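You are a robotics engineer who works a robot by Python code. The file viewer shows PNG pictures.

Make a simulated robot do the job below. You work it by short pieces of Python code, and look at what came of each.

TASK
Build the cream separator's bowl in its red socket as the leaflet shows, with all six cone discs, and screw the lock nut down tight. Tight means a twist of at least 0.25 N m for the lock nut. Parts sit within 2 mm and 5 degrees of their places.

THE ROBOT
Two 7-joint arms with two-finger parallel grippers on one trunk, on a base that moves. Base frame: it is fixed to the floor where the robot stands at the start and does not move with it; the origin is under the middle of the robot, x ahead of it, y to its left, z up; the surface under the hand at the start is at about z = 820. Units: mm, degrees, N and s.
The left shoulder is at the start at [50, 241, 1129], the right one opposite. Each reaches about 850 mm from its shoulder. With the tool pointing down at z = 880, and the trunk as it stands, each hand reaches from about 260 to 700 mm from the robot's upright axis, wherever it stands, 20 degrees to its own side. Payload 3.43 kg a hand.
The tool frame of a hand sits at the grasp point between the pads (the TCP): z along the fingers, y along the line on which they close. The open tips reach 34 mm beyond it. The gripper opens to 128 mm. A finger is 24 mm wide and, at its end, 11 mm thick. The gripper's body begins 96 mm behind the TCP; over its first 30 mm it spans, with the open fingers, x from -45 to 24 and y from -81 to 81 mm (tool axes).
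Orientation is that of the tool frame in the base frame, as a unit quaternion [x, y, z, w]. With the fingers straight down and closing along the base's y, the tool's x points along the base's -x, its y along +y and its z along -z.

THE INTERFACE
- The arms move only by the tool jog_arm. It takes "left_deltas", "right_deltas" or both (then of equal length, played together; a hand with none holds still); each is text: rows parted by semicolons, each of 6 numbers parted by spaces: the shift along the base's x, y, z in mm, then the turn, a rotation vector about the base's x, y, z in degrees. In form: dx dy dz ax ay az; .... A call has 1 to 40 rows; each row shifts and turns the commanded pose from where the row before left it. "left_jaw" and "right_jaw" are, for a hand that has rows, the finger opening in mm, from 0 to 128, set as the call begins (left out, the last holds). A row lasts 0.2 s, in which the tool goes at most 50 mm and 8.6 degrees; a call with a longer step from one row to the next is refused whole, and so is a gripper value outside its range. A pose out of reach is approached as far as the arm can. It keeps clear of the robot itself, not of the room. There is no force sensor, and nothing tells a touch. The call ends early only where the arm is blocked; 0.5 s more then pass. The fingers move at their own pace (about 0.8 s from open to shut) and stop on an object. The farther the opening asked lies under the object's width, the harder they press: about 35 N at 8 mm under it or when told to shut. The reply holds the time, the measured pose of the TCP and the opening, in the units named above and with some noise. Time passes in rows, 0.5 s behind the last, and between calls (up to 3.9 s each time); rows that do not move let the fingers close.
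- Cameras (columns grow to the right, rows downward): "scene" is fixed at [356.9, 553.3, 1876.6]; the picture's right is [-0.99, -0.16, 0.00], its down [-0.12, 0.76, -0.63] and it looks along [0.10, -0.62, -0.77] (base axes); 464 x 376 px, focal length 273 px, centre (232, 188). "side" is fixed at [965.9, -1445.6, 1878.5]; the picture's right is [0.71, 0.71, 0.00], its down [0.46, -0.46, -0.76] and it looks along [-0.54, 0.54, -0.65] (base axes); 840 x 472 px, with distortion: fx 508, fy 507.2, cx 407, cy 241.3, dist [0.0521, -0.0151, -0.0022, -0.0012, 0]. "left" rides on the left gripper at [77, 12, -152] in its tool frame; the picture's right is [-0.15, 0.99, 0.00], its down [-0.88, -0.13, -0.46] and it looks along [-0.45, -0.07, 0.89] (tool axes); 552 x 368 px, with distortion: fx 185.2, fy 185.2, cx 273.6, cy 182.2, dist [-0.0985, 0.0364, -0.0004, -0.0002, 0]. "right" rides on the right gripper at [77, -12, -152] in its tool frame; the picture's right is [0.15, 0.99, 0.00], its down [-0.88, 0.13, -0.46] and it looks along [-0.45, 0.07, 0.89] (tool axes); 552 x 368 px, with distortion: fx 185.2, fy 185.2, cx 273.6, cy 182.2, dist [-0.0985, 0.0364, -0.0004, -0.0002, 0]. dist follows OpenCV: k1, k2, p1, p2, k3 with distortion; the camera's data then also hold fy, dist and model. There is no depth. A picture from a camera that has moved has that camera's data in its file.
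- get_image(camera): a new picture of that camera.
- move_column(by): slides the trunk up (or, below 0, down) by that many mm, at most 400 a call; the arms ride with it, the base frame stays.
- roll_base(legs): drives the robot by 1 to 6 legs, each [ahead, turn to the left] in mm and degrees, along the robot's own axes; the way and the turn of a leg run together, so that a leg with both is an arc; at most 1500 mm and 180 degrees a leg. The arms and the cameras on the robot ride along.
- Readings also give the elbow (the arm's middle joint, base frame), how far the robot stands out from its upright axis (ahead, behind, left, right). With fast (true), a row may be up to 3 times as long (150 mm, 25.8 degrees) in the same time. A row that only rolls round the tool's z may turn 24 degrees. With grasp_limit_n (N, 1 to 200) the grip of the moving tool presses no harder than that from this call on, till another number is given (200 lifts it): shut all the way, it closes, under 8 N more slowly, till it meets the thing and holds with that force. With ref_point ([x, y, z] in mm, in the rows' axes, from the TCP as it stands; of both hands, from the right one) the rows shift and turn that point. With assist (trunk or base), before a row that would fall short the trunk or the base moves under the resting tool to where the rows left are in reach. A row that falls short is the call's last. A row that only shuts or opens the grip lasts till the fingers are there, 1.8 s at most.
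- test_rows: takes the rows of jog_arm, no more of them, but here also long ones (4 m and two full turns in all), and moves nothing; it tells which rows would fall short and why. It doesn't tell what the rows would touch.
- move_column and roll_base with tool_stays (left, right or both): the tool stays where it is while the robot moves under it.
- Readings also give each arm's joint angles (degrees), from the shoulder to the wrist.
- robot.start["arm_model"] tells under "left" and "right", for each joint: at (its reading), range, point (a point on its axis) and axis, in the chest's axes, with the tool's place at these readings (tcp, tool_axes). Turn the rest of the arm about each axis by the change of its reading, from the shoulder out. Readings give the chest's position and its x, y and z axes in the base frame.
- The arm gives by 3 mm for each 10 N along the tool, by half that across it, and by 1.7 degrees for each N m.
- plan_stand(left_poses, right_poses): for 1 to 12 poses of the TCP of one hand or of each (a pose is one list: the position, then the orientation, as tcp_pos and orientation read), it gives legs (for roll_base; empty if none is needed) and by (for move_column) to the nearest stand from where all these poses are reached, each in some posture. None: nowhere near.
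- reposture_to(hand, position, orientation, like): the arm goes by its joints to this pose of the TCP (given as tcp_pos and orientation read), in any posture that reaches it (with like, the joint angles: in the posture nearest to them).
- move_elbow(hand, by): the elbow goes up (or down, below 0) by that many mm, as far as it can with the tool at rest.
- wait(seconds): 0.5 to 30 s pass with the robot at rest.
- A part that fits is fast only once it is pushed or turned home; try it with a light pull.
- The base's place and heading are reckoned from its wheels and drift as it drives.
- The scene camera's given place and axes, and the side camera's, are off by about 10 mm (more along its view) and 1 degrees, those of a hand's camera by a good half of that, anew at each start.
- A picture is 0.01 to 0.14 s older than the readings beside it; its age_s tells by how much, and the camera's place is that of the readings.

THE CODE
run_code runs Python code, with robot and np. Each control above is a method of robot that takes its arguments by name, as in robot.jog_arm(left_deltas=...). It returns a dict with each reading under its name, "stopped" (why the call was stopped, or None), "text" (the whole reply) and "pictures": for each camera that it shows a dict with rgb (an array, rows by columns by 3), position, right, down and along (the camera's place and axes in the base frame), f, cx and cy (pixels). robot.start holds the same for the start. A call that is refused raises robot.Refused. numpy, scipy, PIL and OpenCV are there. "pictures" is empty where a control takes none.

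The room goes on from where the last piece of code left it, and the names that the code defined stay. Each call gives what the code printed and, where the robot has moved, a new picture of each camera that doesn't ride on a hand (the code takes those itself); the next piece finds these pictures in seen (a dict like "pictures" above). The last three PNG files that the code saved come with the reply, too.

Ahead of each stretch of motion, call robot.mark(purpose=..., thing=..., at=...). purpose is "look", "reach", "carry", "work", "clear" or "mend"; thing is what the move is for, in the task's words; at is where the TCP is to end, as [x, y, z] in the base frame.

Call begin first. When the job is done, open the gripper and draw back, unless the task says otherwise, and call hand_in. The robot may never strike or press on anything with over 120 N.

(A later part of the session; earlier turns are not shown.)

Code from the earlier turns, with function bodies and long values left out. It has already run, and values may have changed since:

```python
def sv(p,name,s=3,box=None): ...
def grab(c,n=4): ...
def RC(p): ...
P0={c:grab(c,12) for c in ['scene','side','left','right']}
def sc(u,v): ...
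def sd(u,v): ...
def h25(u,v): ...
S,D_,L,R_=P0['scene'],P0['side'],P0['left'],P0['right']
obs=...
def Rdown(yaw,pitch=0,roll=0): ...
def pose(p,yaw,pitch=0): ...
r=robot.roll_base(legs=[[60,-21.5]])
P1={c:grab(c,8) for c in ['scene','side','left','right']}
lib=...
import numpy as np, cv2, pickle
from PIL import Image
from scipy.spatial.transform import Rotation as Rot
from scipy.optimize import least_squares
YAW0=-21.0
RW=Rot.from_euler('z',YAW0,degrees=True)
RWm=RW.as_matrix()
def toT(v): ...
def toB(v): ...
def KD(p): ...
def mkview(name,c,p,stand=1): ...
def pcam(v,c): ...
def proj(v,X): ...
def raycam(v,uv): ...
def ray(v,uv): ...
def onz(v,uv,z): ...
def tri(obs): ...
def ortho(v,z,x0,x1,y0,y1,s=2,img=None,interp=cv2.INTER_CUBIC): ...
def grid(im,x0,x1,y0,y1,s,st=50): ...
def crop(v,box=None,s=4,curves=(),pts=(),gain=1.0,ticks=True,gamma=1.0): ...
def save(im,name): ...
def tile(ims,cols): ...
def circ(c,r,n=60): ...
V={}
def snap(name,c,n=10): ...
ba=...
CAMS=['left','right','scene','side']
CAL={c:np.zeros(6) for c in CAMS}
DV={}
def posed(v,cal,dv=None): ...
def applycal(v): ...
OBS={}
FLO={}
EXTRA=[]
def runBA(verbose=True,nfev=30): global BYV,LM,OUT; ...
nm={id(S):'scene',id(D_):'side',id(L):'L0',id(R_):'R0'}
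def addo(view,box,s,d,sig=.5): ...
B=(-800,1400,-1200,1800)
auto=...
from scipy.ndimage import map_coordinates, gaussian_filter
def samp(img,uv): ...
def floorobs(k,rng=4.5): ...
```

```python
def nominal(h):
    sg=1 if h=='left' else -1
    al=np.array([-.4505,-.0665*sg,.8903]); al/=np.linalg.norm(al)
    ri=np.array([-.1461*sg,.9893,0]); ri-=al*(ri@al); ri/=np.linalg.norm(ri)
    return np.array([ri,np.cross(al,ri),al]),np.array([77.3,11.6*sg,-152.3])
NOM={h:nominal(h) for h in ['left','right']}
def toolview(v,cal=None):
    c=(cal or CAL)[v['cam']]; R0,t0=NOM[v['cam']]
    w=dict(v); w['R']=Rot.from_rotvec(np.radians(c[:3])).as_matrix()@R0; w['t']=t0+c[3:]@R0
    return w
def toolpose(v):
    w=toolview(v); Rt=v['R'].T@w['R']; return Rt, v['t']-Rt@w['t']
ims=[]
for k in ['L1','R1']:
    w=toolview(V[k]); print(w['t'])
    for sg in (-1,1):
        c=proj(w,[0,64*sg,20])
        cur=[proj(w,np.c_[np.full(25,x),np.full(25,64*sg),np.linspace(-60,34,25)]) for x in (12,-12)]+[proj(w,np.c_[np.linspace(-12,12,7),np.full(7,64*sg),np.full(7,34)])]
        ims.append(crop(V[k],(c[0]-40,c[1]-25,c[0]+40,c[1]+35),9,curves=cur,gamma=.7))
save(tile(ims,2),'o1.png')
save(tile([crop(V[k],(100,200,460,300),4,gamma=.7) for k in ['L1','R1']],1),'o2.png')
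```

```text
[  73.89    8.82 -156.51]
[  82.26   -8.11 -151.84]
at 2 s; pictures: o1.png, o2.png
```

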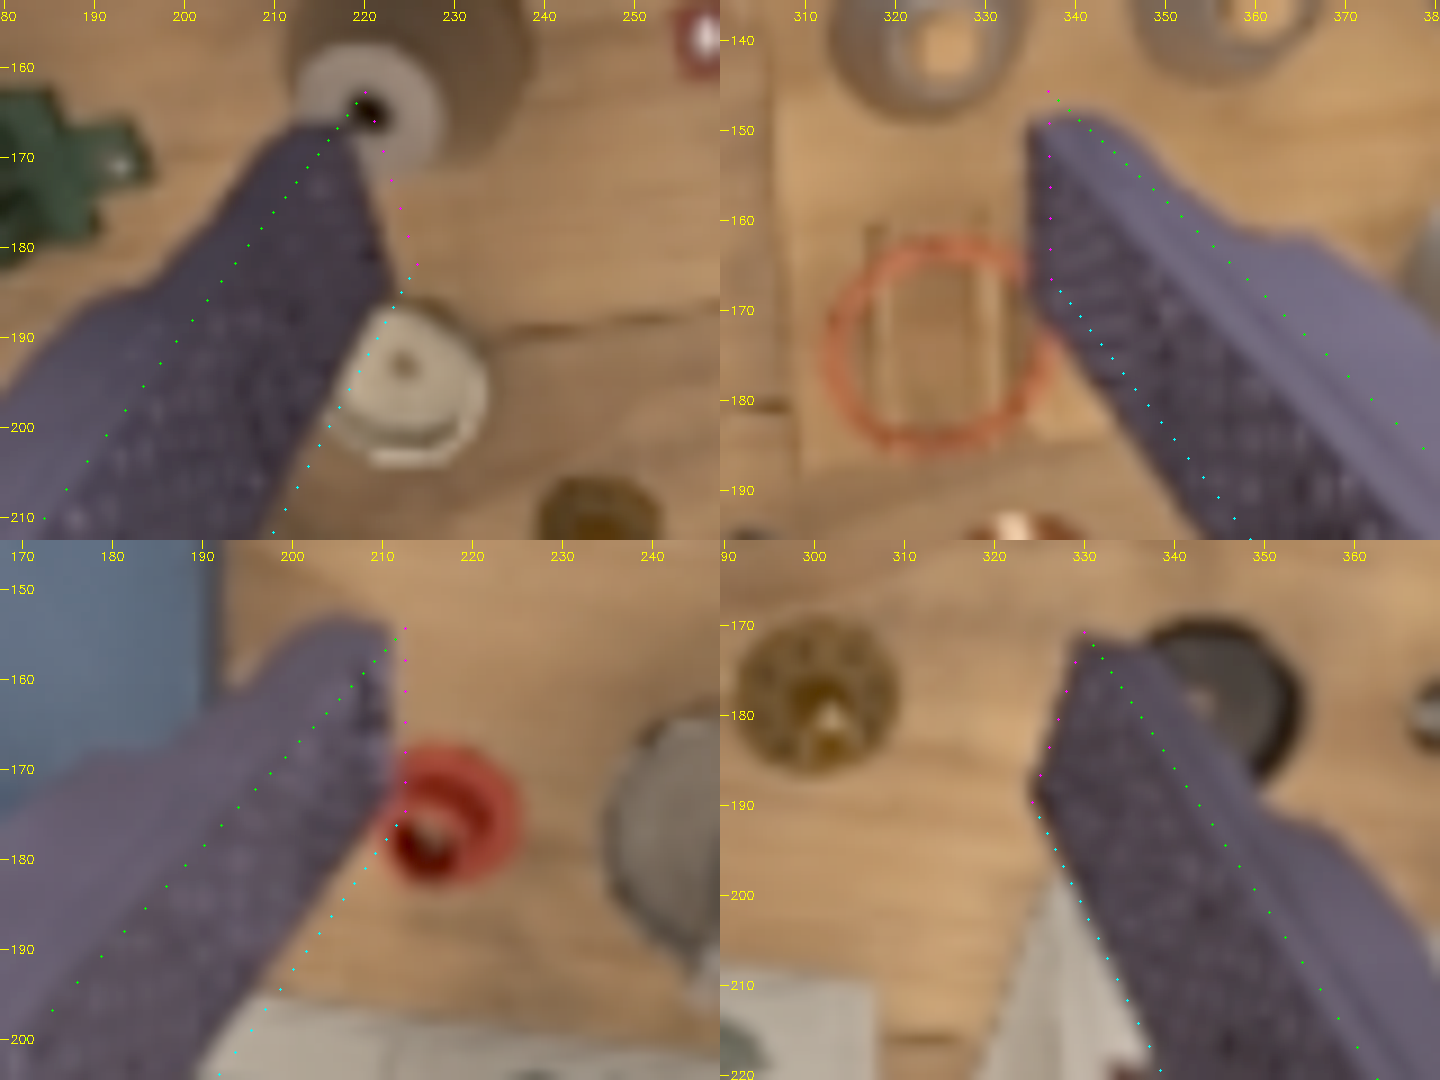

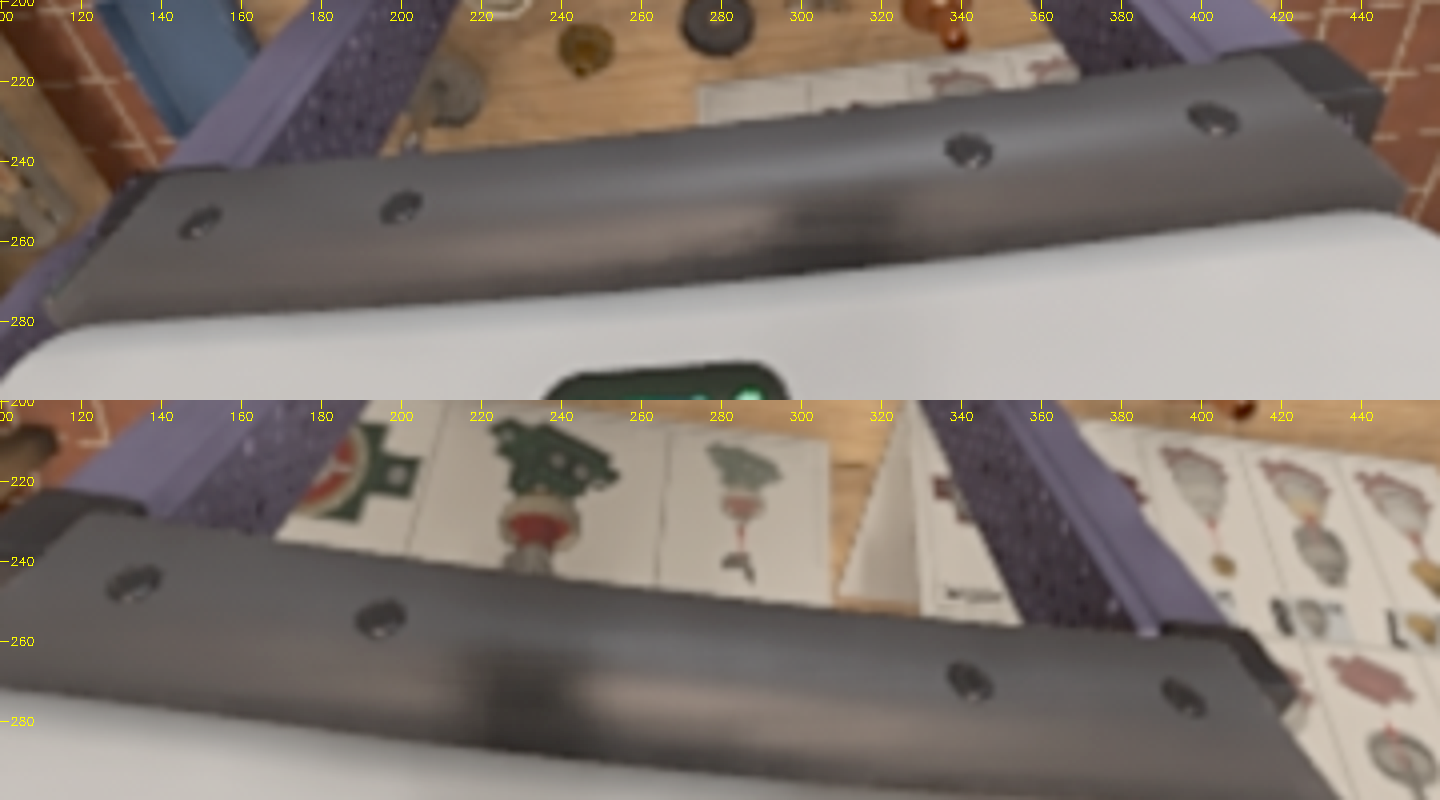

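```python
CAL['tool']=np.array([20.,-100,55,30,11.5,33.5])
TIPS={'left':np.array([(218.1,166.1),(223.8,185.0),(334.6,148.9),(334.9,168.9)]),'right':np.array([(211.0,154.3),(211.6,172.9),(328.9,171.4),(324.0,188.6)])}
SCR={'left':(np.array([(200,222),(401,207),(968,150),(1213,119)])+.5)/4-.5+[100,200],'right':(np.array([(134,183),(381,218),(970,281),(1184,297)])+.5)/4-.5+[100,200]}
def fing(cal):
    xs,zs,y1,y2,w,zt=cal['tool']; r=[]
    for h,k in (('left','L1'),('right','R1')):
        v=toolview(V[k],cal)
        r.append((proj(v,[[w,-64,zt],[-w,-64,zt],[w,64,zt],[-w,64,zt]])-TIPS[h]).ravel()/.6)
        r.append((proj(v,[[xs,-y1,zs],[xs,-y2,zs],[xs,y2,zs],[xs,y1,zs]])-SCR[h]).ravel()/.4)
    r.append((cal['tool']-[20,-100,55,30,11.5,33.5])/[20,20,20,20,1,.7])
    return np.concatenate(r)
EXTRA[:]=[fing]
runBA()
print(fing(CAL))
for k in LM: print(k,LM[k])
for k in ['L1','R1']: print(toolview(V[k])['t'],toolpose(V[k])[1])
print(toT(r['left_tcp_pos']),toT(r['right_tcp_pos']))
```

```text
left [-0.27  0.94  0.04 -0.48  2.67 -3.82] +- [0.06 0.07 0.08 0.33 0.43 0.92]
right [-0.19  0.15  0.34  4.86 -3.4  -1.16] +- [0.06 0.07 0.08 0.22 0.44 0.91]
scene [-1.18  0.23  0.22  0.96 -1.05 11.72] +- [0.06 0.07 0.08 1.73 1.86 1.83]
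side [ 0.02  0.45  0.8  12.57  4.84 -0.15] +- [0.03 0.08 0.06 2.62 1.46 2.01]
stand [-0.03  0.78  0.26] +- [0.83 0.9  0.08]
zt [818.] +- [20.]
floor [109.4  -39.42  -0.15 199.4 ] +- [0.9  0.95 0.1  0.16]
tool [  24.12 -104.86   51.37   28.16   11.33   33.17] +- [1.32 1.4  1.21 0.67 0.25 0.67]
{'scene': (15, 0.35), 'side': (17, 0.27), 'L0': (11, 0.8), 'R0': (14, 0.28), 'L1': (14, 0.36), 'R1': (14, 0.48)}
{'scene': (177, 0.06), 'side': (375, 0.06), 'L0': (338, 0.05), 'L1': (326, 0.08), 'R0': (202, 0.06), 'R1': (175, 0.1)}
[ 0.91 -0.47  0.45 -2.19  0.45  0.82  0.32 -0.05 -0.46  0.08 -0.11  0.06  0.41  0.16 -0.19 -0.27  0.54 -0.18 -0.57  1.12  0.52 -0.44 -0.55  0.75 -0.06 -0.06
  0.26 -0.03 -0.25  0.02 -0.33  0.07  0.21 -0.24 -0.18 -0.09 -0.17 -0.48]
hoodtop [408.06 -23.8  878.07]
nut [ 408.55 -336.07  830.87]
screwL [418.39 158.17 822.37]
screwR [418.62  65.17 822.86]
spindletop [ 603.16 -131.8   911.88]
disttop [591.77 269.27 870.72]
peg1 [388.67 241.51 857.25]
peg2 [388.74 326.51 858.52]
peg3 [389.13 411.33 859.17]
peg4 [389.01 495.38 859.79]
peg5 [488.04 410.56 859.99]
peg6 [488.83 494.56 859.84]
peg7 [488.91 326.64 861.46]
ring [489.41 240.7  837.4 ]
white [518.7  -59.07 820.89]
black [580.94  99.07 821.78]
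pumptop [ 427.81 -178.35  927.65]
[  76.74   11.03 -156.91] [ 339.    128.36 1146.64]
[  81.52   -7.31 -151.78] [ 484.49  -96.53 1093.08]
[ 339.79  127.75 1146.1 ] [ 484.44  -96.72 1092.8 ]
at 2 s; pictures: none, as the robot has not moved
```

```python
mot = r'''
def Rt(yaw=0,pitch=0,roll=0):
    # table frame; pitch>0 tips the fingers ahead
    return Rot.from_euler('z',yaw,degrees=True)*Rot.from_euler('y',-pitch,degrees=True)*Rot.from_euler('x',roll,degrees=True)*Rot.from_quat([0,1,0,0])
def ypr(R):
    e=(R*Rot.from_quat([0,1,0,0]).inv()).as_euler('ZYX',degrees=True); return np.array([e[0],-e[1],e[2]])
def meas(r,h): return toT(r[h+'_tcp_pos']), RW.inv()*Rot.from_quat(r[h+'_orientation'])
from scipy.interpolate import PchipInterpolator
def path(start,wps,vmax=45,amax=7.5,n=None,ease=True):
    P=[np.array(start[0],float)]+[np.array(w[0],float) for w in wps]; R=[start[1]]+[w[1] for w in wps]
    seg=[max(np.linalg.norm(P[i+1]-P[i])/vmax,np.degrees((R[i+1]*R[i].inv()).magnitude())/amax,1e-3) for i in range(len(wps))]
    s=np.r_[0,np.cumsum(seg)]
    f=PchipInterpolator(s,np.array(P)) 
    def at(u):
        i=min(np.searchsorted(s,u,side='right')-1,len(seg)-1); a=(u-s[i])/seg[i]
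        return f(u),Rot.from_rotvec((R[i+1]*R[i].inv()).as_rotvec()*a)*R[i]
    m=n or int(np.ceil(s[-1]))+(1 if ease and s[-1]>1 else 0)
    while True:
        w=np.ones(m)
        if ease and m>=3: w[0]=.55; w[-1]=.45
        u=np.r_[0,np.cumsum(w)]/w.sum()*s[-1]; ps=[at(x) for x in u]
        rows=np.array([np.r_[toB(ps[i+1][0]-ps[i][0]),toB(np.degrees((ps[i+1][1]*ps[i][1].inv()).as_rotvec()))] for i in range(m)])
        if np.linalg.norm(rows[:,:3],axis=1).max()<49.5 and np.linalg.norm(rows[:,3:],axis=1).max()<8.5: return rows
        m+=1
def txt(rows): return '; '.join(' '.join('%.3f'%x for x in r) for r in rows)
def plan(left=None,right=None,pad=0,**kw):
    o={}
    for h,w in (('left',left),('right',right)):
        if w is not None: o[h]=path(CMD[h],w,**kw)
    n=max(len(x) for x in o.values()); kw.pop('n',None)
    for h,w in (('left',left),('right',right)):
        if w is not None and len(o[h])<n: o[h]=path(CMD[h],w,n=n,**kw)
    return {h:np.r_[x,np.zeros((pad,6))] for h,x in o.items()}
def test(left=None,right=None,**kw):
    o=plan(left,right,**kw); print(robot.test_rows(**{h+'_deltas':txt(x) for h,x in o.items()})['text'])
def report(r,hs=('left','right')):
    global LAST; LAST=r
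    if r['stopped']: print('STOPPED',r['stopped'])
    for h in hs:
        p,R=meas(r,h); print(h,'t=%.1f'%r['time_s'],'pos',p,'ypr',ypr(R),'err',p-CMD[h][0],np.degrees((R*CMD[h][1].inv()).as_rotvec()),'gap',r[h+'_finger_gap'],'q',r[h+'_joint angles'])
    print('chest',r['chest position'])
def go(left=None,right=None,lj=None,rj=None,force=None,**kw):
    o=plan(left,right,**kw); a={h+'_deltas':txt(x) for h,x in o.items()}
    if lj is not None: a['left_jaw']=lj
    if rj is not None: a['right_jaw']=rj
    if force is not None: a['grasp_limit_n']=force
    r=robot.jog_arm(**a)
    for h,w in (('left',left),('right',right)):
        if w is not None: CMD[h]=(np.array(w[-1][0],float),w[-1][1])
    if r['stopped']: print(r['text'])
    report(r,list(o)); return r
def jaw(h,g,force=None):
    a={h+'_deltas':'0 0 0 0 0 0',h+'_jaw':g}
    if force is not None: a['grasp_limit_n']=force
    r=robot.jog_arm(**a); report(r,[h]); return r
def mark(purpose,thing,at): robot.mark(purpose=purpose,thing=thing,at=[round(float(x),1) for x in toB(at)])
'''
open('mot.py','w').write(mot); exec(mot)
CMD={h:meas(r,h) for h in ['left','right']}
for h in CMD: print(CMD[h][0],ypr(CMD[h][1]))
print(onz(V['scene'],[sc(340,1002),sc(652,617)],823))
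print(tri([(V['scene'],sc(478,362)),(V['side'],sd(1345,322))]))
print(tri([(V['scene'],sc(470,303)),(V['side'],sd(1348,402))]))
print(tri([(V['scene'],sc(733,72)),(V['side'],sd(618,638))]))
```

```text
[ 339.79  127.75 1146.1 ] [ 0.02 -0.    0.  ]
[ 484.44  -96.72 1092.8 ] [ 0.02 -0.11 -0.02]
[[641.22 491.54 823.  ]
 [640.01  76.14 823.  ]]
(array([ 789.04,   74.87, 1079.02]), array([[-0.32, -0.02],
       [-0.61, -0.07]]))
(array([ 838.62,   23.65, 1082.03]), array([[-0.23, -0.01],
       [-0.46, -0.06]]))
(array([ 834.77, -389.35, 1080.46]), array([[-0.24,  0.04],
       [-0.56, -0.25]]))
at 2 s; pictures: none, as the robot has not moved
```

```python
wl=[((625,275,1100),Rt(0,50))]; wr=[((592,-132,985),Rt(0))]
test(left=wl,right=wr)
```

```text
every row is in reach
at 2 s; pictures: scene, side
```

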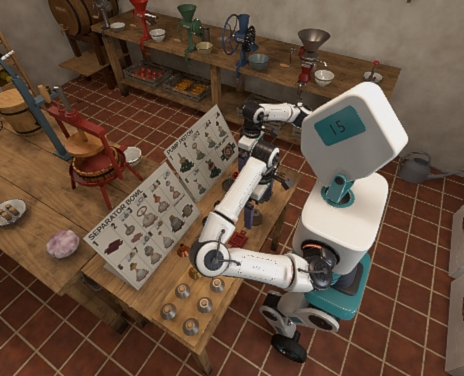

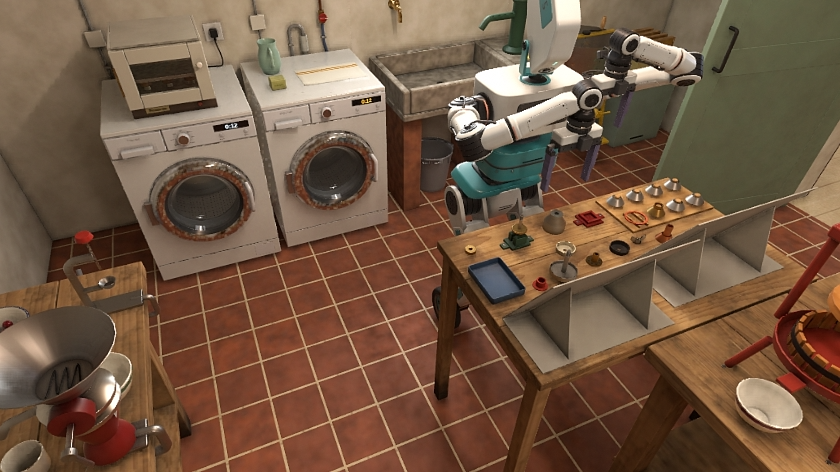

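```python
mark("reach","bowl base (left camera reads the leaflet on the way to the ring)",(592,-132,985))
go(left=wl,right=wr,rj=50)
snap('L2','left'); snap('R2','right')
def planeview(v,o,ex,ey,w,h,s):
    U,W_=np.meshgrid(np.arange(int(w*s))/s,np.arange(int(h*s))/s)
    X=np.array(o)+U.reshape(-1,1)*np.array(ex)+W_.reshape(-1,1)*np.array(ey)
    uv=proj(v,X).astype(np.float32)
    return cv2.remap(v['rgb'],uv[:,0].reshape(U.shape),uv[:,1].reshape(U.shape),cv2.INTER_LANCZOS4)
save(planeview(V['L2'],(794,505,1088),(0,-1,0),(-.503,0,-.864),445,320,3.5),'leaf.png')
save(crop(V['R2'],(0,0,552,280),2.8),'r.png')
```

```text
left t=4.0 pos [ 625.2   274.37 1099.4 ] ypr [ 0.22 49.84 -0.38] err [ 0.2  -0.63 -0.6 ] [-0.25  0.16 -0.08] gap 127.9 q [108.2, 60.1, -87.7, 115.4, -115.5, 74.3, -121.4]
right t=4.0 pos [ 592.93 -131.55  985.1 ] ypr [ 0.02 -0.02  0.11] err [0.93 0.45 0.1 ] [0.11 0.02 0.02] gap 49.6 q [98.8, 26.4, -87.0, 76.7, -83.7, 98.5, -128.9]
chest [59.0, -9.4, 1129.2]
at 4 s; pictures: scene, side, leaf.png, r.png
```

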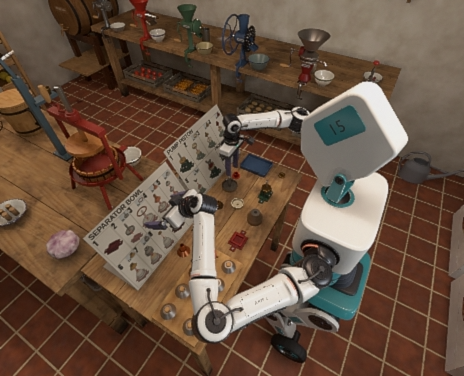

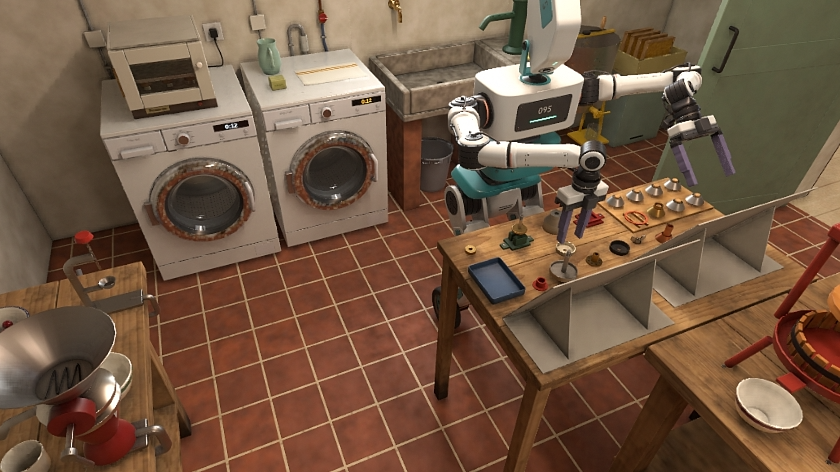

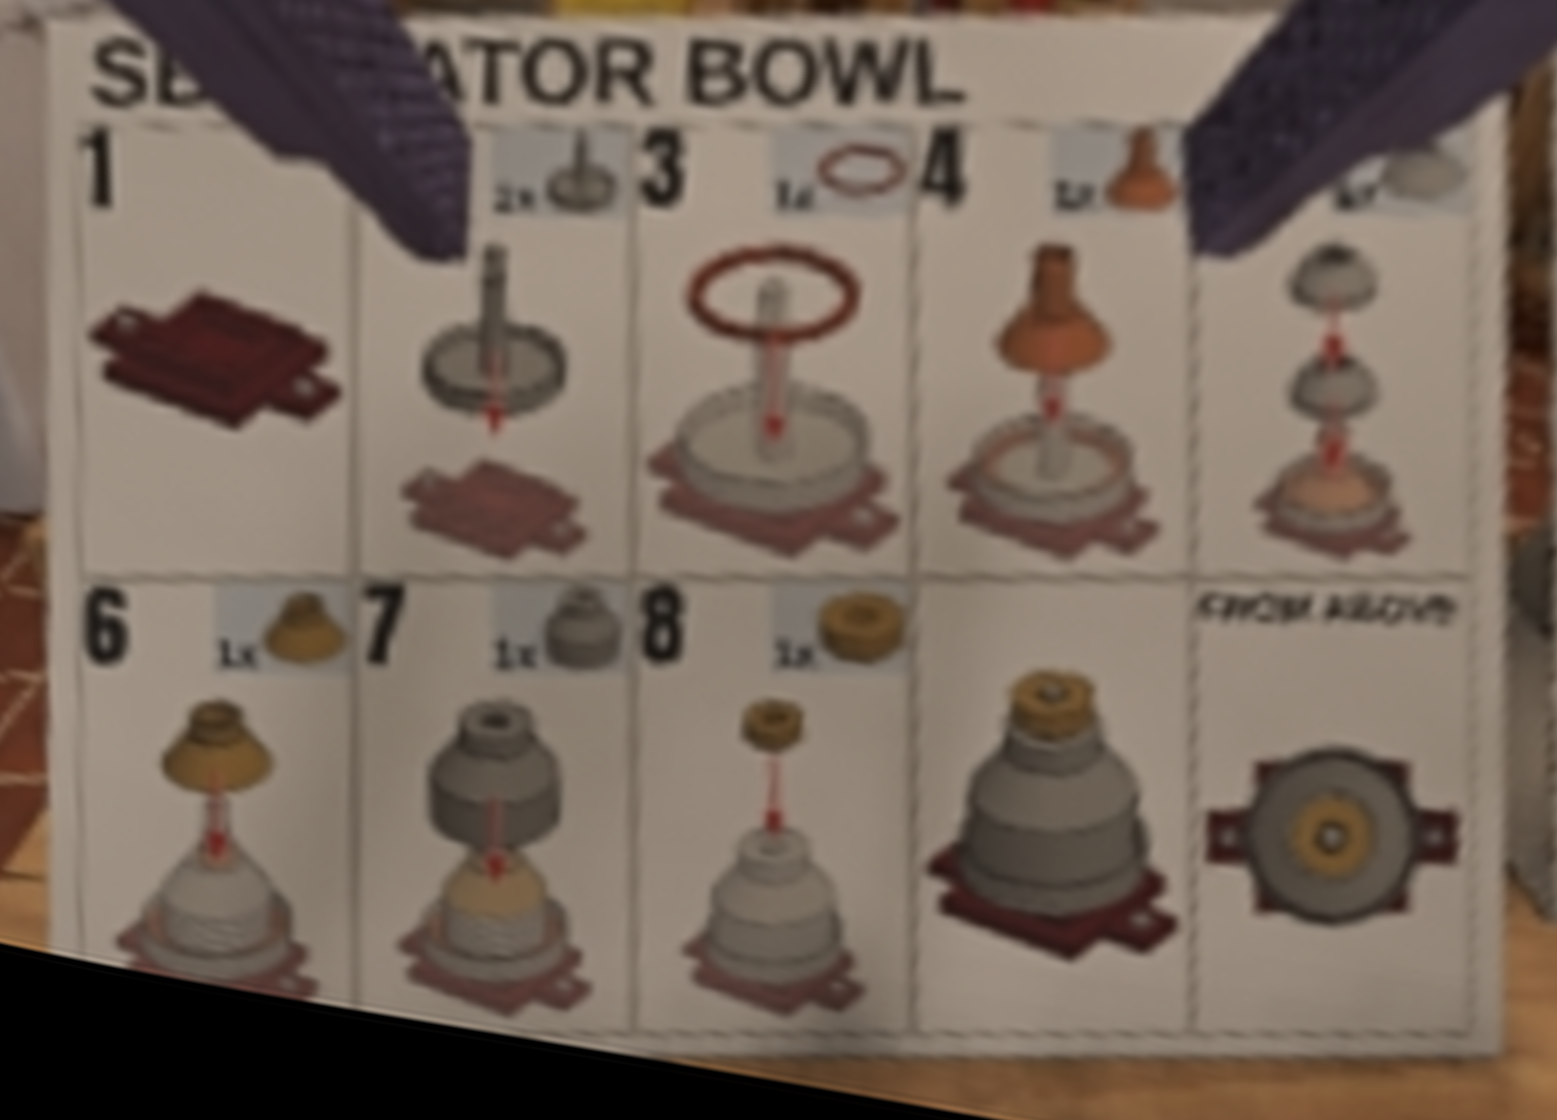

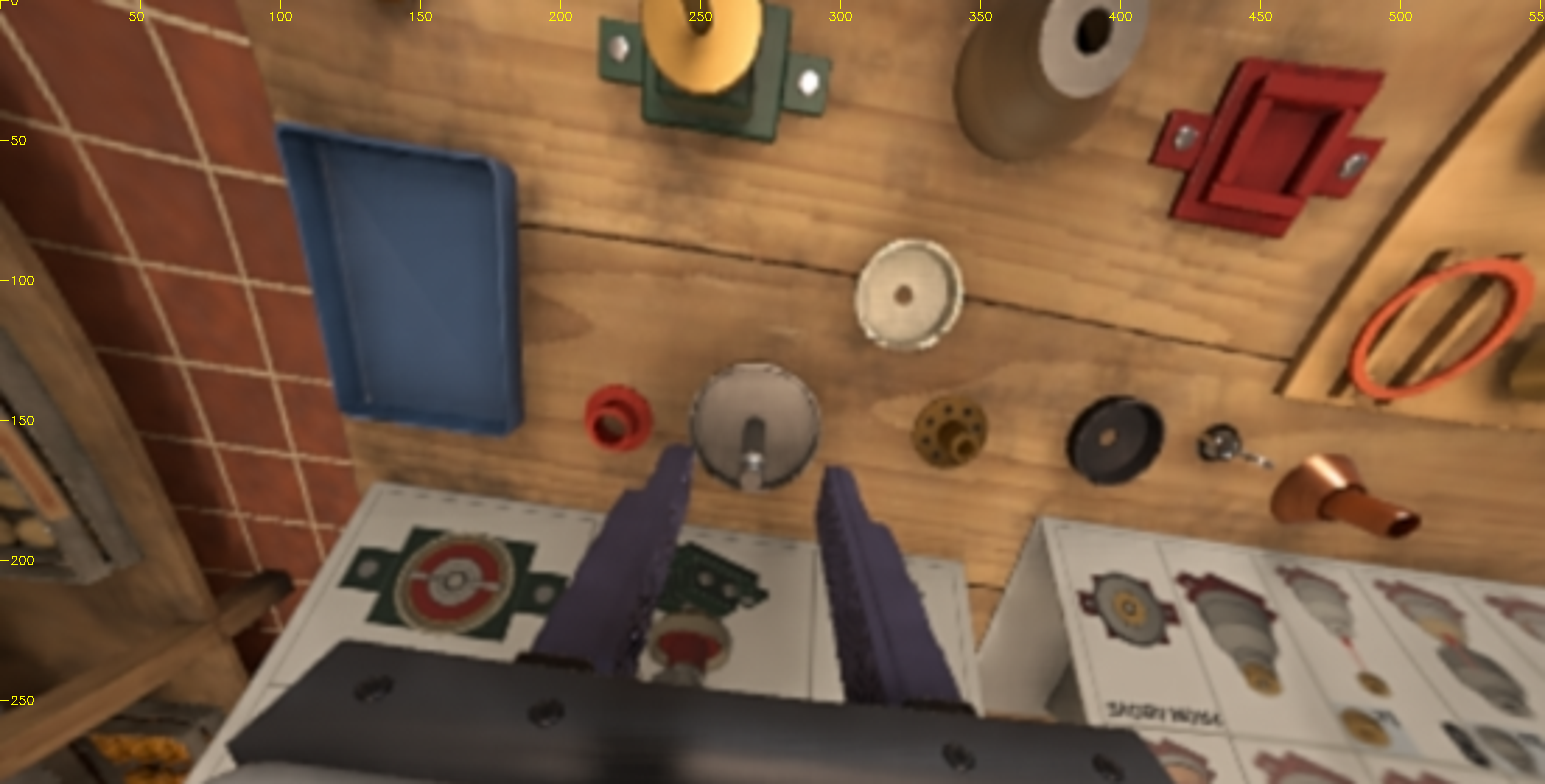

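```python
auto2 = r'''
PARTS=[(603,-132,60),(615,-215,36),(519,-59,46),(592,-8,42),(581,99,46),(572,175,42),(592,269,50),(408,-24,60),(418,111,72),(408,-336,34),(425,-178,75)]
def tablepts():
    o=[]
    for a in np.arange(345,680,22.):
        for b in np.arange(-380,540,22.):
            if b>170 and a<555: continue
            if b<-250 and a>470: continue
            if b>50 and a>622: continue
            if a>665: continue
            if any(np.hypot(a-p[0],b-p[1])<p[2]+8 for p in PARTS): continue
            o.append((a,b))
    return o
def patch(v,a,b,z,h,gray):
    g=np.arange(-h,h+1.); A,Bm=np.meshgrid(g,g,indexing='ij')
    X=np.c_[a+A.ravel(),b+Bm.ravel(),np.full(A.size,z)]; c=(X-v['t'])@v['R'].T
    if c[:,2].min()<20 or (np.hypot(c[:,0],c[:,1])/c[:,2]).max()>1.8: return None,None
    uv=pcam(v,c).astype(np.float32); H,W=gray.shape
    if uv.min()<1 or uv[:,0].max()>W-2 or uv[:,1].max()>H-2: return None,None
    m=(uv[:,0].reshape(A.shape),uv[:,1].reshape(A.shape))
    col=cv2.remap(v['rgb'],*m,cv2.INTER_LINEAR).astype(float)
    q=col[...,0]/(col[...,2]+1); q2=col[...,0]/(col[...,1]+1)
    if np.mean((q>1.6)&(q2>1.2)&(q2<1.75))<.985: return None,None
    n=A.shape[0]; mid=n*(n//2)+n//2
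    J=np.array([uv[mid+n]-uv[mid],uv[mid+1]-uv[mid]]); mmpp=1/np.linalg.svd(J)[1].min()
    return cv2.remap(gray,*m,cv2.INTER_CUBIC),mmpp
def tableobs(keys,maxmm=3.3):
    for n in [n for n in OBS if n.startswith('T_')]: del OBS[n]
    z=CAL['zt'][0]; G={k:np.log(V[k]['rgb'].astype(np.float32).sum(2)+10) for k in keys}; cnt=0
    for a,b in tablepts():
        ps=[(k,*patch(V[k],a,b,z,22,G[k])) for k in keys]; ps=[p for p in ps if p[1] is not None and p[2]<maxmm]
        if len(ps)<2: continue
        ps.sort(key=lambda p:p[2]); k0,p0,m0=ps[0]; o=[(k0,proj(V[k0],[a,b,z]),.3)]
        for k,p,m in ps[1:]:
            s0=np.sqrt(max(m*m-m0*m0,0))*.7+1; f=lambda im,s:gaussian_filter(im,s)-gaussian_filter(im,7)
            t=f(p0,s0)[5:-5,5:-5]; im=f(p,1)
            cc=cv2.matchTemplate(im,t,cv2.TM_CCOEFF_NORMED); i,j=np.unravel_index(cc.argmax(),cc.shape)
            if cc[i,j]<.88 or min(i,j)<1 or max(i,j)>9: continue
            gx=np.array([cc[i+1,j]-cc[i-1,j],cc[i,j+1]-cc[i,j-1]])/2; xy=(cc[i+1,j+1]+cc[i-1,j-1]-cc[i+1,j-1]-cc[i-1,j+1])/4
            Hs=-np.array([[cc[i+1,j]+cc[i-1,j]-2*cc[i,j],xy],[xy,cc[i,j+1]+cc[i,j-1]-2*cc[i,j]]])
            ev=np.linalg.eigvalsh(Hs)[0]
            if ev<.004: continue
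            d=np.array([i-5,j-5])+np.linalg.solve(Hs,gx); sg=.15+.25*np.sqrt((1-cc[i,j])/ev)/m
            o.append((k,proj(V[k],[a+d[0],b+d[1],z]),sg))
        if len(o)>1: OBS['T_%d_%d'%(a,b)]=o; cnt+=1
    return cnt
'''
open('auto2.py','w').write(auto2); exec(auto2)
addo('R2',(0,0),2.8,dict(hoodtop=(1093,30),screwR=(1185,137),screwL=(1353,165),white=(904,294),black=(1108,437),disttop=(1406,523),spindletop=(752,478)))
CAL['zt'][:]=820
for it in range(2):
    print([floorobs(k) for k in V]); print(tableobs(list(V)))
    runBA(verbose=it==1)
for k in LM:
    if not k.startswith('T_'): print(k,LM[k])
v=V['R2']
save(tile([crop(v,(235,120,305,190),10),crop(V['R1'],(225,155,275,205),14),crop(V['side'],(540,240,590,290),14),crop(V['R0'],(140,130,200,180),12)],2),'o1.png')
```

```text
[176, 375, 338, 325, 203, 176, 43, 64]
58
[176, 377, 338, 325, 201, 174, 42, 67]
58
left [-0.25  1.01 -0.06 -0.25  3.04 -4.82] +- [0.06 0.06 0.06 0.32 0.38 0.76]
right [-0.22  0.23  0.27  5.   -2.99 -2.16] +- [0.05 0.05 0.07 0.19 0.39 0.75]
scene [-1.19  0.19  0.17 -0.21 -1.66 10.48] +- [0.06 0.05 0.06 1.53 1.81 1.64]
side [ 0.02  0.4   0.76 10.59  4.47 -2.49] +- [0.03 0.06 0.05 1.93 1.29 1.68]
stand [0.71 0.45 0.3 ] +- [0.66 0.74 0.07]
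zt [817.48] +- [0.8]
floor [110.03 -39.48  -0.22 199.58] +- [0.81 0.82 0.07 0.13]
tool [  23.83 -105.57   51.75   28.36   11.35   32.57] +- [1.26 1.3  1.15 0.63 0.25 0.62]
{'scene': (15, 0.38), 'side': (17, 0.36), 'L0': (18, 0.35), 'R0': (62, 0.13), 'L1': (31, 0.11), 'R1': (64, 0.11), 'R2': (43, 0.1), 'L2': (3, 0.21)}
{'scene': (176, 0.07), 'side': (377, 0.06), 'L0': (338, 0.06), 'L1': (325, 0.08), 'R0': (201, 0.05), 'R1': (174, 0.09), 'L2': (42, 0.08), 'R2': (67, 0.08)}
hoodtop [408.71 -24.24 878.3 ]
nut [ 408.84 -336.78  831.52]
screwL [419.27 158.21 822.92]
screwR [419.33  65.15 823.79]
spindletop [ 605.7  -133.03  912.91]
disttop [592.82 269.2  871.72]
peg1 [389.52 241.64 857.93]
peg2 [389.67 326.71 859.24]
peg3 [390.15 411.58 859.92]
peg4 [390.13 495.68 860.48]
peg5 [489.11 410.76 860.75]
peg6 [490.06 494.79 860.62]
peg7 [489.94 326.66 862.24]
ring [490.39 240.57 838.  ]
white [519.38 -59.77 821.25]
black [581.87  98.31 821.34]
pumptop [ 428.29 -178.85  928.37]
at 4 s; pictures: o1.png
```

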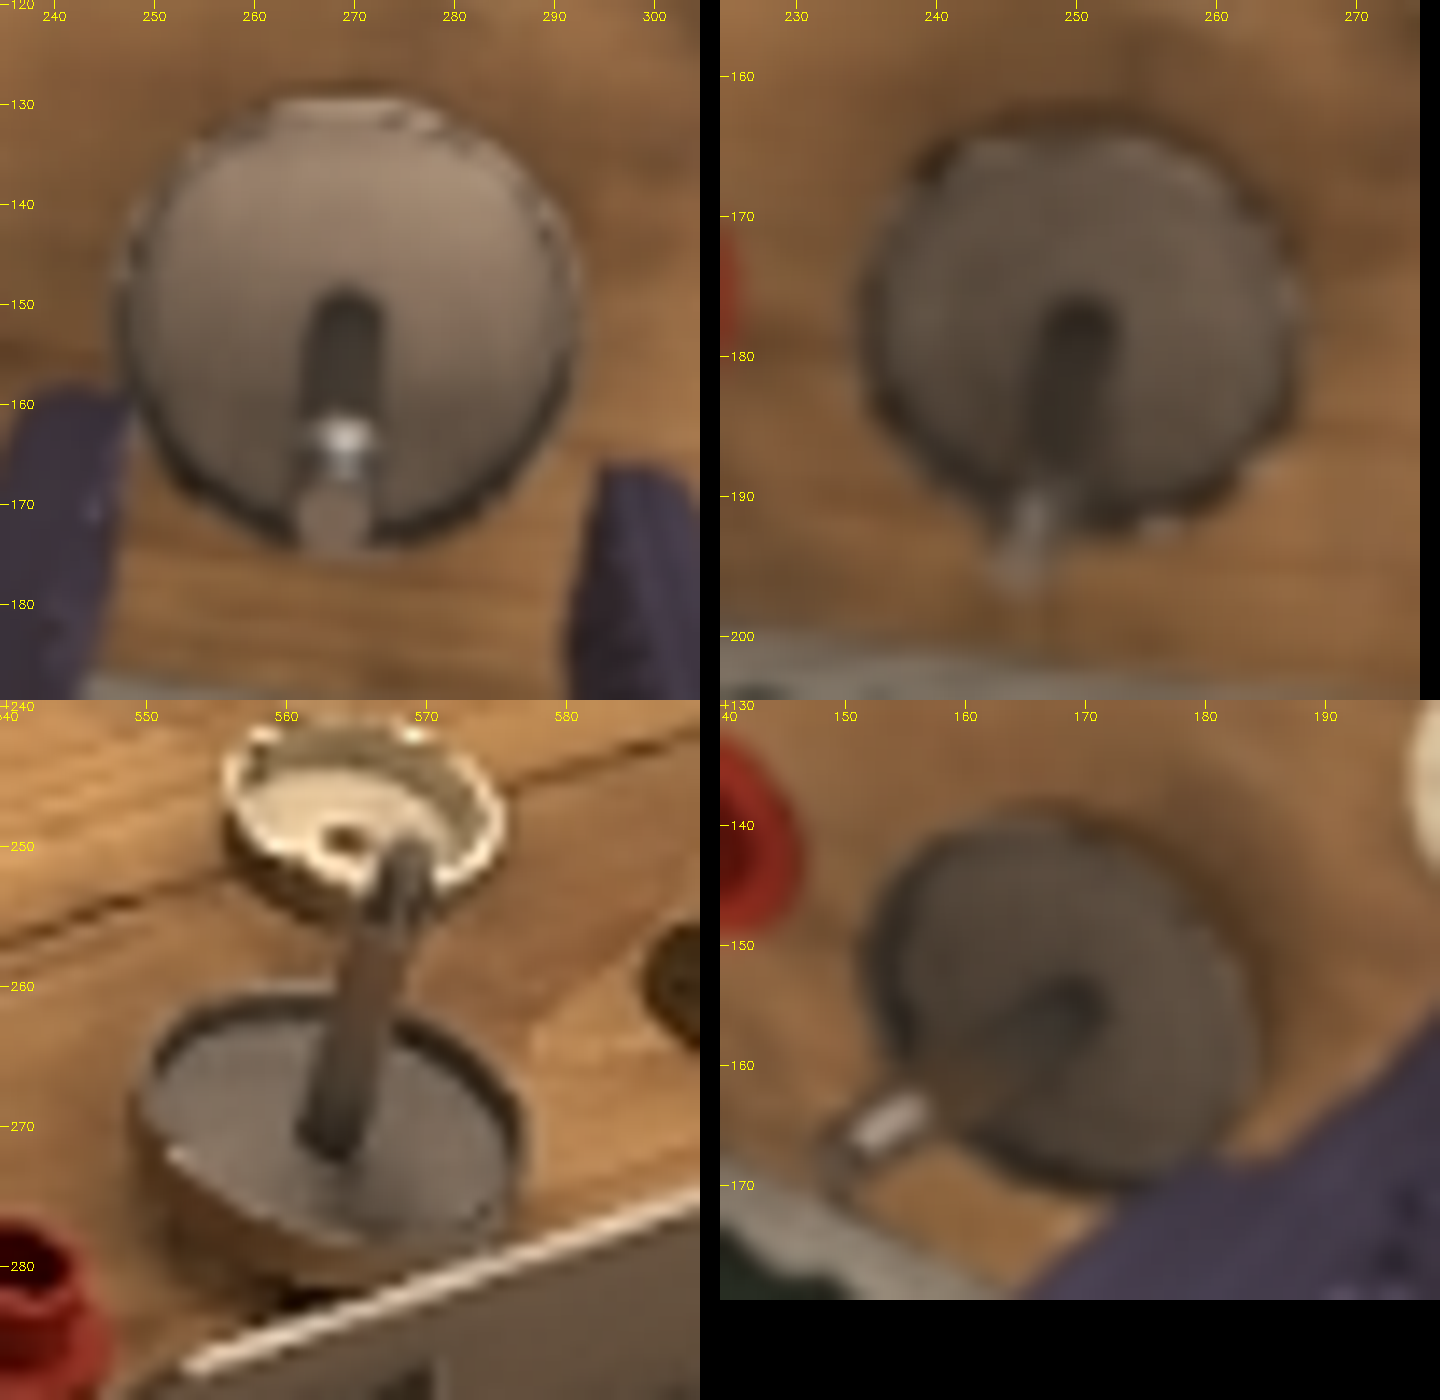

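```python
fit = r'''
def px(pts,box,s,off=(0,0)): return (np.array(pts,float)-off+.5)/s-.5+np.array(box[:2])
def cdist(cu,uv):
    # signed distance of points uv to closed polyline cu
    a=cu; b=np.roll(cu,-1,0); d=b-a
    t=np.clip(((uv[:,None]-a)*d).sum(2)/(d*d).sum(1),0,1); q=a+t[...,None]*d; e=uv[:,None]-q
    ds=np.linalg.norm(e,axis=2); j=ds.argmin(1); i=np.arange(len(uv))
    cr=d[j,0]*e[i,j,1]-d[j,1]*e[i,j,0]; ar=np.sign((a[:,0]*b[:,1]-a[:,1]*b[:,0]).sum())
    return -ds[i,j]*np.sign(cr)*ar
def fitcirc(obs,x0,fix=()):
    x0=np.array(x0,float); fr=[i for i in range(4) if i not in fix]
    def full(y): x=x0.copy(); x[fr]=y; return x
    f=lambda y:np.concatenate([cdist(proj(v,circ(full(y)[:3],full(y)[3],90)),uv) for v,uv in obs])
    s=least_squares(f,x0[fr],loss='soft_l1',f_scale=.4); return full(s.x),np.sqrt(np.mean(s.fun**2))
'''
open('fit.py','w').write(fit); exec(fit)
o=[(V['R2'],px([(345,97),(116,300),(583,300),(400,547),(178,482),(518,485),(180,160),(510,158)],(235,120),10)),
(V['R1'],px([(1080,120),(858,300),(1303,320),(1160,540),(905,460),(1255,480),(930,170),(1230,175)],(225,155),14,(720,0))),
(V['side'],px([(133,1090),(290,985),(527,1140),(440,1025),(180,1010)],(540,240),14,(0,700))),
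(V['R0'],px([(857,950),(930,830),(1130,1195),(960,1145)],(140,130),12,(720,700)))]
x,e=fitcirc(o,(605,-133,845,39)); print(x,e)
print(tri([(V['R2'],px((333,513),(235,120),10)),(V['side'],px((408,855),(540,240),14,(0,700))),(V['R0'],px((845,1168),(140,130),12,(720,700))),(V['R1'],px((1015,568),(225,155),14,(720,0)))]))
print(tri([(V['R2'],px((347,320),(235,120),10)),(V['side'],px((328,1140),(540,240),14,(0,700))),(V['R0'],px((1078,1008),(140,130),12,(720,700))),(V['R1'],px((1080,330),(225,155),14,(720,0)))]))
def bm(v,c): return [proj(v,circ((c[0],c[1],c[2]),c[3],40)),proj(v,circ((c[0],c[1],912),5,12)),proj(v,circ((c[0],c[1],838),6.5,12)),proj(v,circ((c[0],c[1],c[2]-15),c[3],40))]
save(tile([crop(V[k],b,s,curves=bm(V[k],x),gamma=.8) for k,b,s in [('R2',(235,120,305,190),10),('R1',(225,155,275,205),14),('side',(540,240,590,290),14),('R0',(140,130,200,180),11)]],2),'o1.png')
```

```text
[ 606.39 -133.77  841.09   39.7 ] 0.36192676340265456
(array([ 607.81, -133.65,  913.99]), array([[ 0.02,  0.36],
       [ 0.42,  0.09],
       [-0.74, -0.42],
       [ 0.33, -0.44]]))
(array([ 607.23, -133.9 ,  833.38]), array([[ 0.04,  0.54],
       [ 0.14,  0.01],
       [-0.24, -0.26],
       [ 0.13, -0.31]]))
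at 4 s; pictures: o1.png
```

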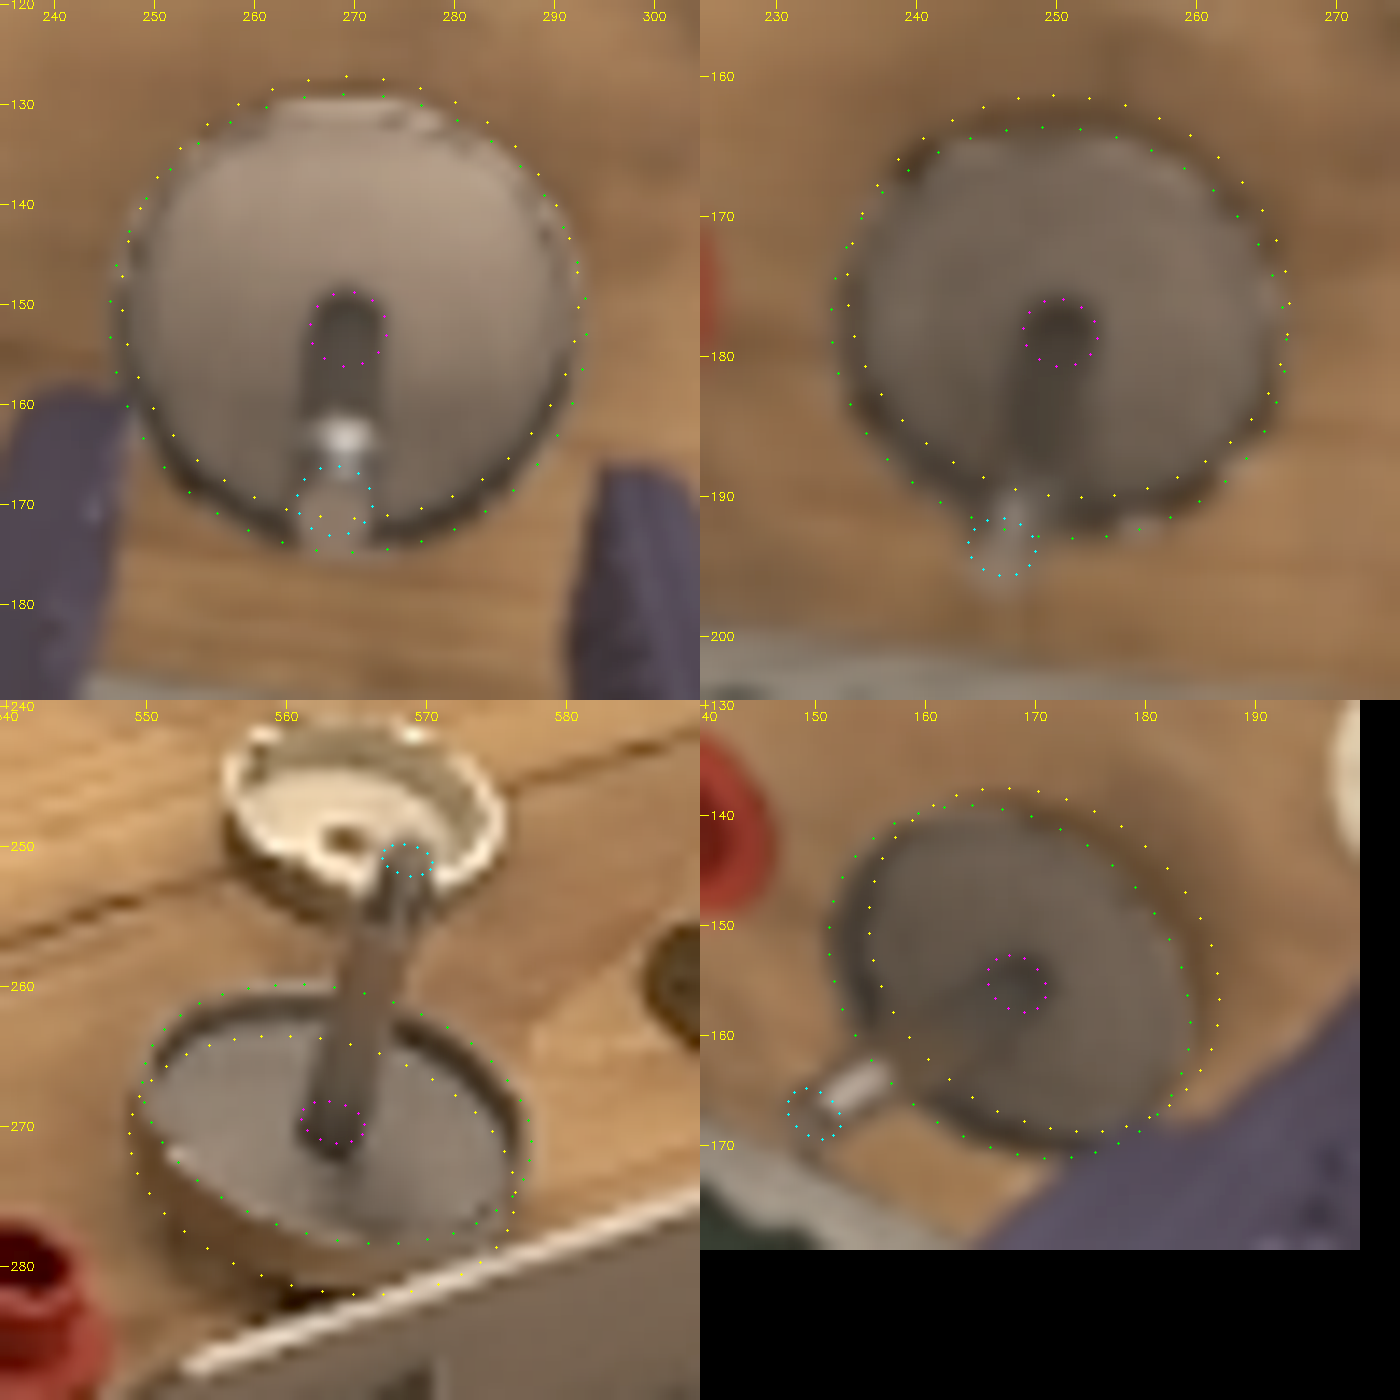

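```python
def tp(k):
    R,t=toolpose(V[k]); return t,ypr(Rot.from_matrix(R))
print(tp('R2'),CMD['right'][0]); print(tp('L2'),CMD['left'][0])
def virt(h,p,R):
    w=toolview(V['L2' if h=='left' else 'R2']); v=dict(w); M=R.as_matrix(); v['R']=w['R']@M.T; v['t']=np.array(p)+M@w['t']; return v
for p,R in [((520,290,935),Rt(-45,50)),((500,280,935),Rt(-55,55)),((490,270,940),Rt(-65,50))]:
    v=virt('left',p,R); print(v['t'],proj(v,[[418,111,940],[418,111,830],[490,240,838]]))
    test(left=[((p[0]+30,p[1],1020),Rt(ypr(R)[0]/2,50)),(p,R)])
```

```text
(array([ 592.35, -132.26,  984.49]), array([ 0.01, -0.11,  0.08])) [ 592. -132.  985.]
(array([ 623.84,  276.19, 1099.8 ]), array([ 0.1 , 49.72, -0.3 ])) [ 625.  275. 1100.]
[407.48 418.47 977.69] [[138.66 211.78]
 [143.53 139.35]
 [222.03 110.99]]
left hand would fall short: row 6, 7, 8 (row 6: joint 7 at its end (1 is at the shoulder); short by 6.0 mm and 2.0 degrees; another posture of the arm reaches the last pose; with assist the robot looks for a place from which the rows are in reach)
[409.73 428.57 962.67] [[177.23 206.03]
 [175.   138.93]
 [243.5  108.01]]
left hand would fall short: row 6, 7, 8, 9 (row 6: joint 7 at its end (1 is at the shoulder); short by 10.0 mm and 3.0 degrees; another posture of the arm reaches the last pose; with assist the robot looks for a place from which the rows are in reach)
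[428.2  429.2  982.69] [[203.01 207.06]
 [202.01 145.13]
 [259.6  107.64]]
left hand would fall short: row 6, 7, 8, 9, 10 (row 6: joint 7 at its end (1 is at the shoulder); short by 9.0 mm and 3.0 degrees; another posture of the arm reaches the last pose; with assist the robot looks for a place from which the rows are in reach)
at 4 s; pictures: scene, side
```

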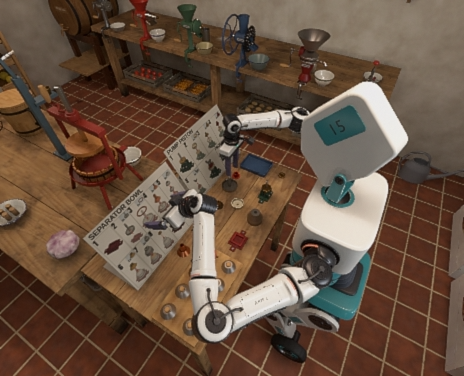

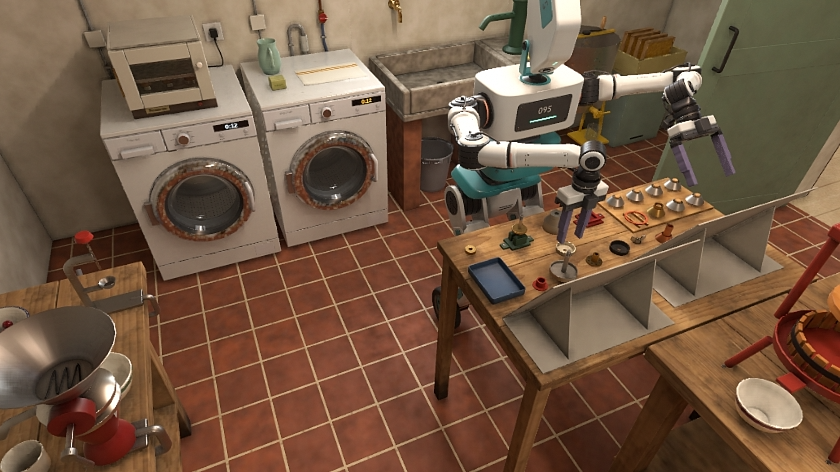

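```python
def test(left=None,right=None,**kw):
    o=plan(left,right,**kw); t=robot.test_rows(**{h+'_deltas':txt(x) for h,x in o.items()})['text']; print(t); return t
for p,R in [((490,280,955),Rt(0,0,-62)),((510,280,955),Rt(0,15,-62))]:
    v=virt('left',p,R); print(v['t'],proj(v,[[418,111,965],[418,111,830],[490,240,838]]))
    test(left=[(p,R)])
test(right=[((604,-133.5,935),Rt(0)),((607,-133.6,885),Rt(0)),((607,-133.6,940),Rt(0)),((520,-10,1020),Rt(0)),((419,111,1033),Rt(0))])
```

```text
[ 413.17  424.78 1019.21] [[213.76 105.37]
 [287.89  91.63]
 [337.92 142.82]]
every row is in reach
[419.17 424.78 997.14] [[195.67  98.59]
 [269.67  62.68]
 [331.82 105.95]]
every row is in reach
every row is in reach
at 4 s; pictures: scene, side
```

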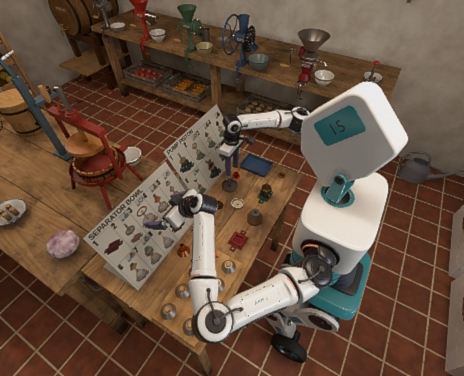

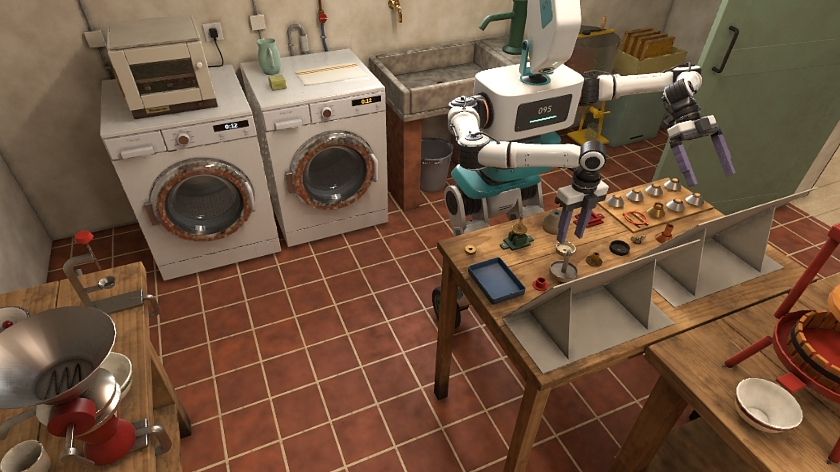

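```python
mark("reach","bowl base",(607,-133.6,885))
go(left=[((510,280,955),Rt(0,15,-62))],right=[((605,-133.5,945),Rt(0)),((606.8,-133.6,885),Rt(0))],lj=92,rj=36)
snap('L3','left'); snap('R3','right')
save(crop(V['L3'],(60,0,500,260),3.5),'l.png')
save(crop(V['R3'],(200,110,350,240),7,curves=bm(V['R3'],(607,-133.8,841.3,39.7))),'r.png')
```

```text
left t=7.2 pos [510.13 279.48 954.7 ] ypr [  0.26  14.73 -62.1 ] err [ 0.13 -0.52 -0.3 ] [-0.09  0.27  0.24] gap 92.0 q [22.1, 54.4, -4.9, 93.7, -63.4, 87.1, -172.4]
right t=7.2 pos [ 607.74 -133.04  885.6 ] ypr [ 0.02 -0.02  0.11] err [0.94 0.56 0.6 ] [0.11 0.02 0.02] gap 35.8 q [90.2, 25.8, -91.7, 74.9, -89.3, 88.5, -130.9]
chest [59.1, -9.3, 1129.1]
at 7 s; pictures: scene, side, l.png, r.png
```

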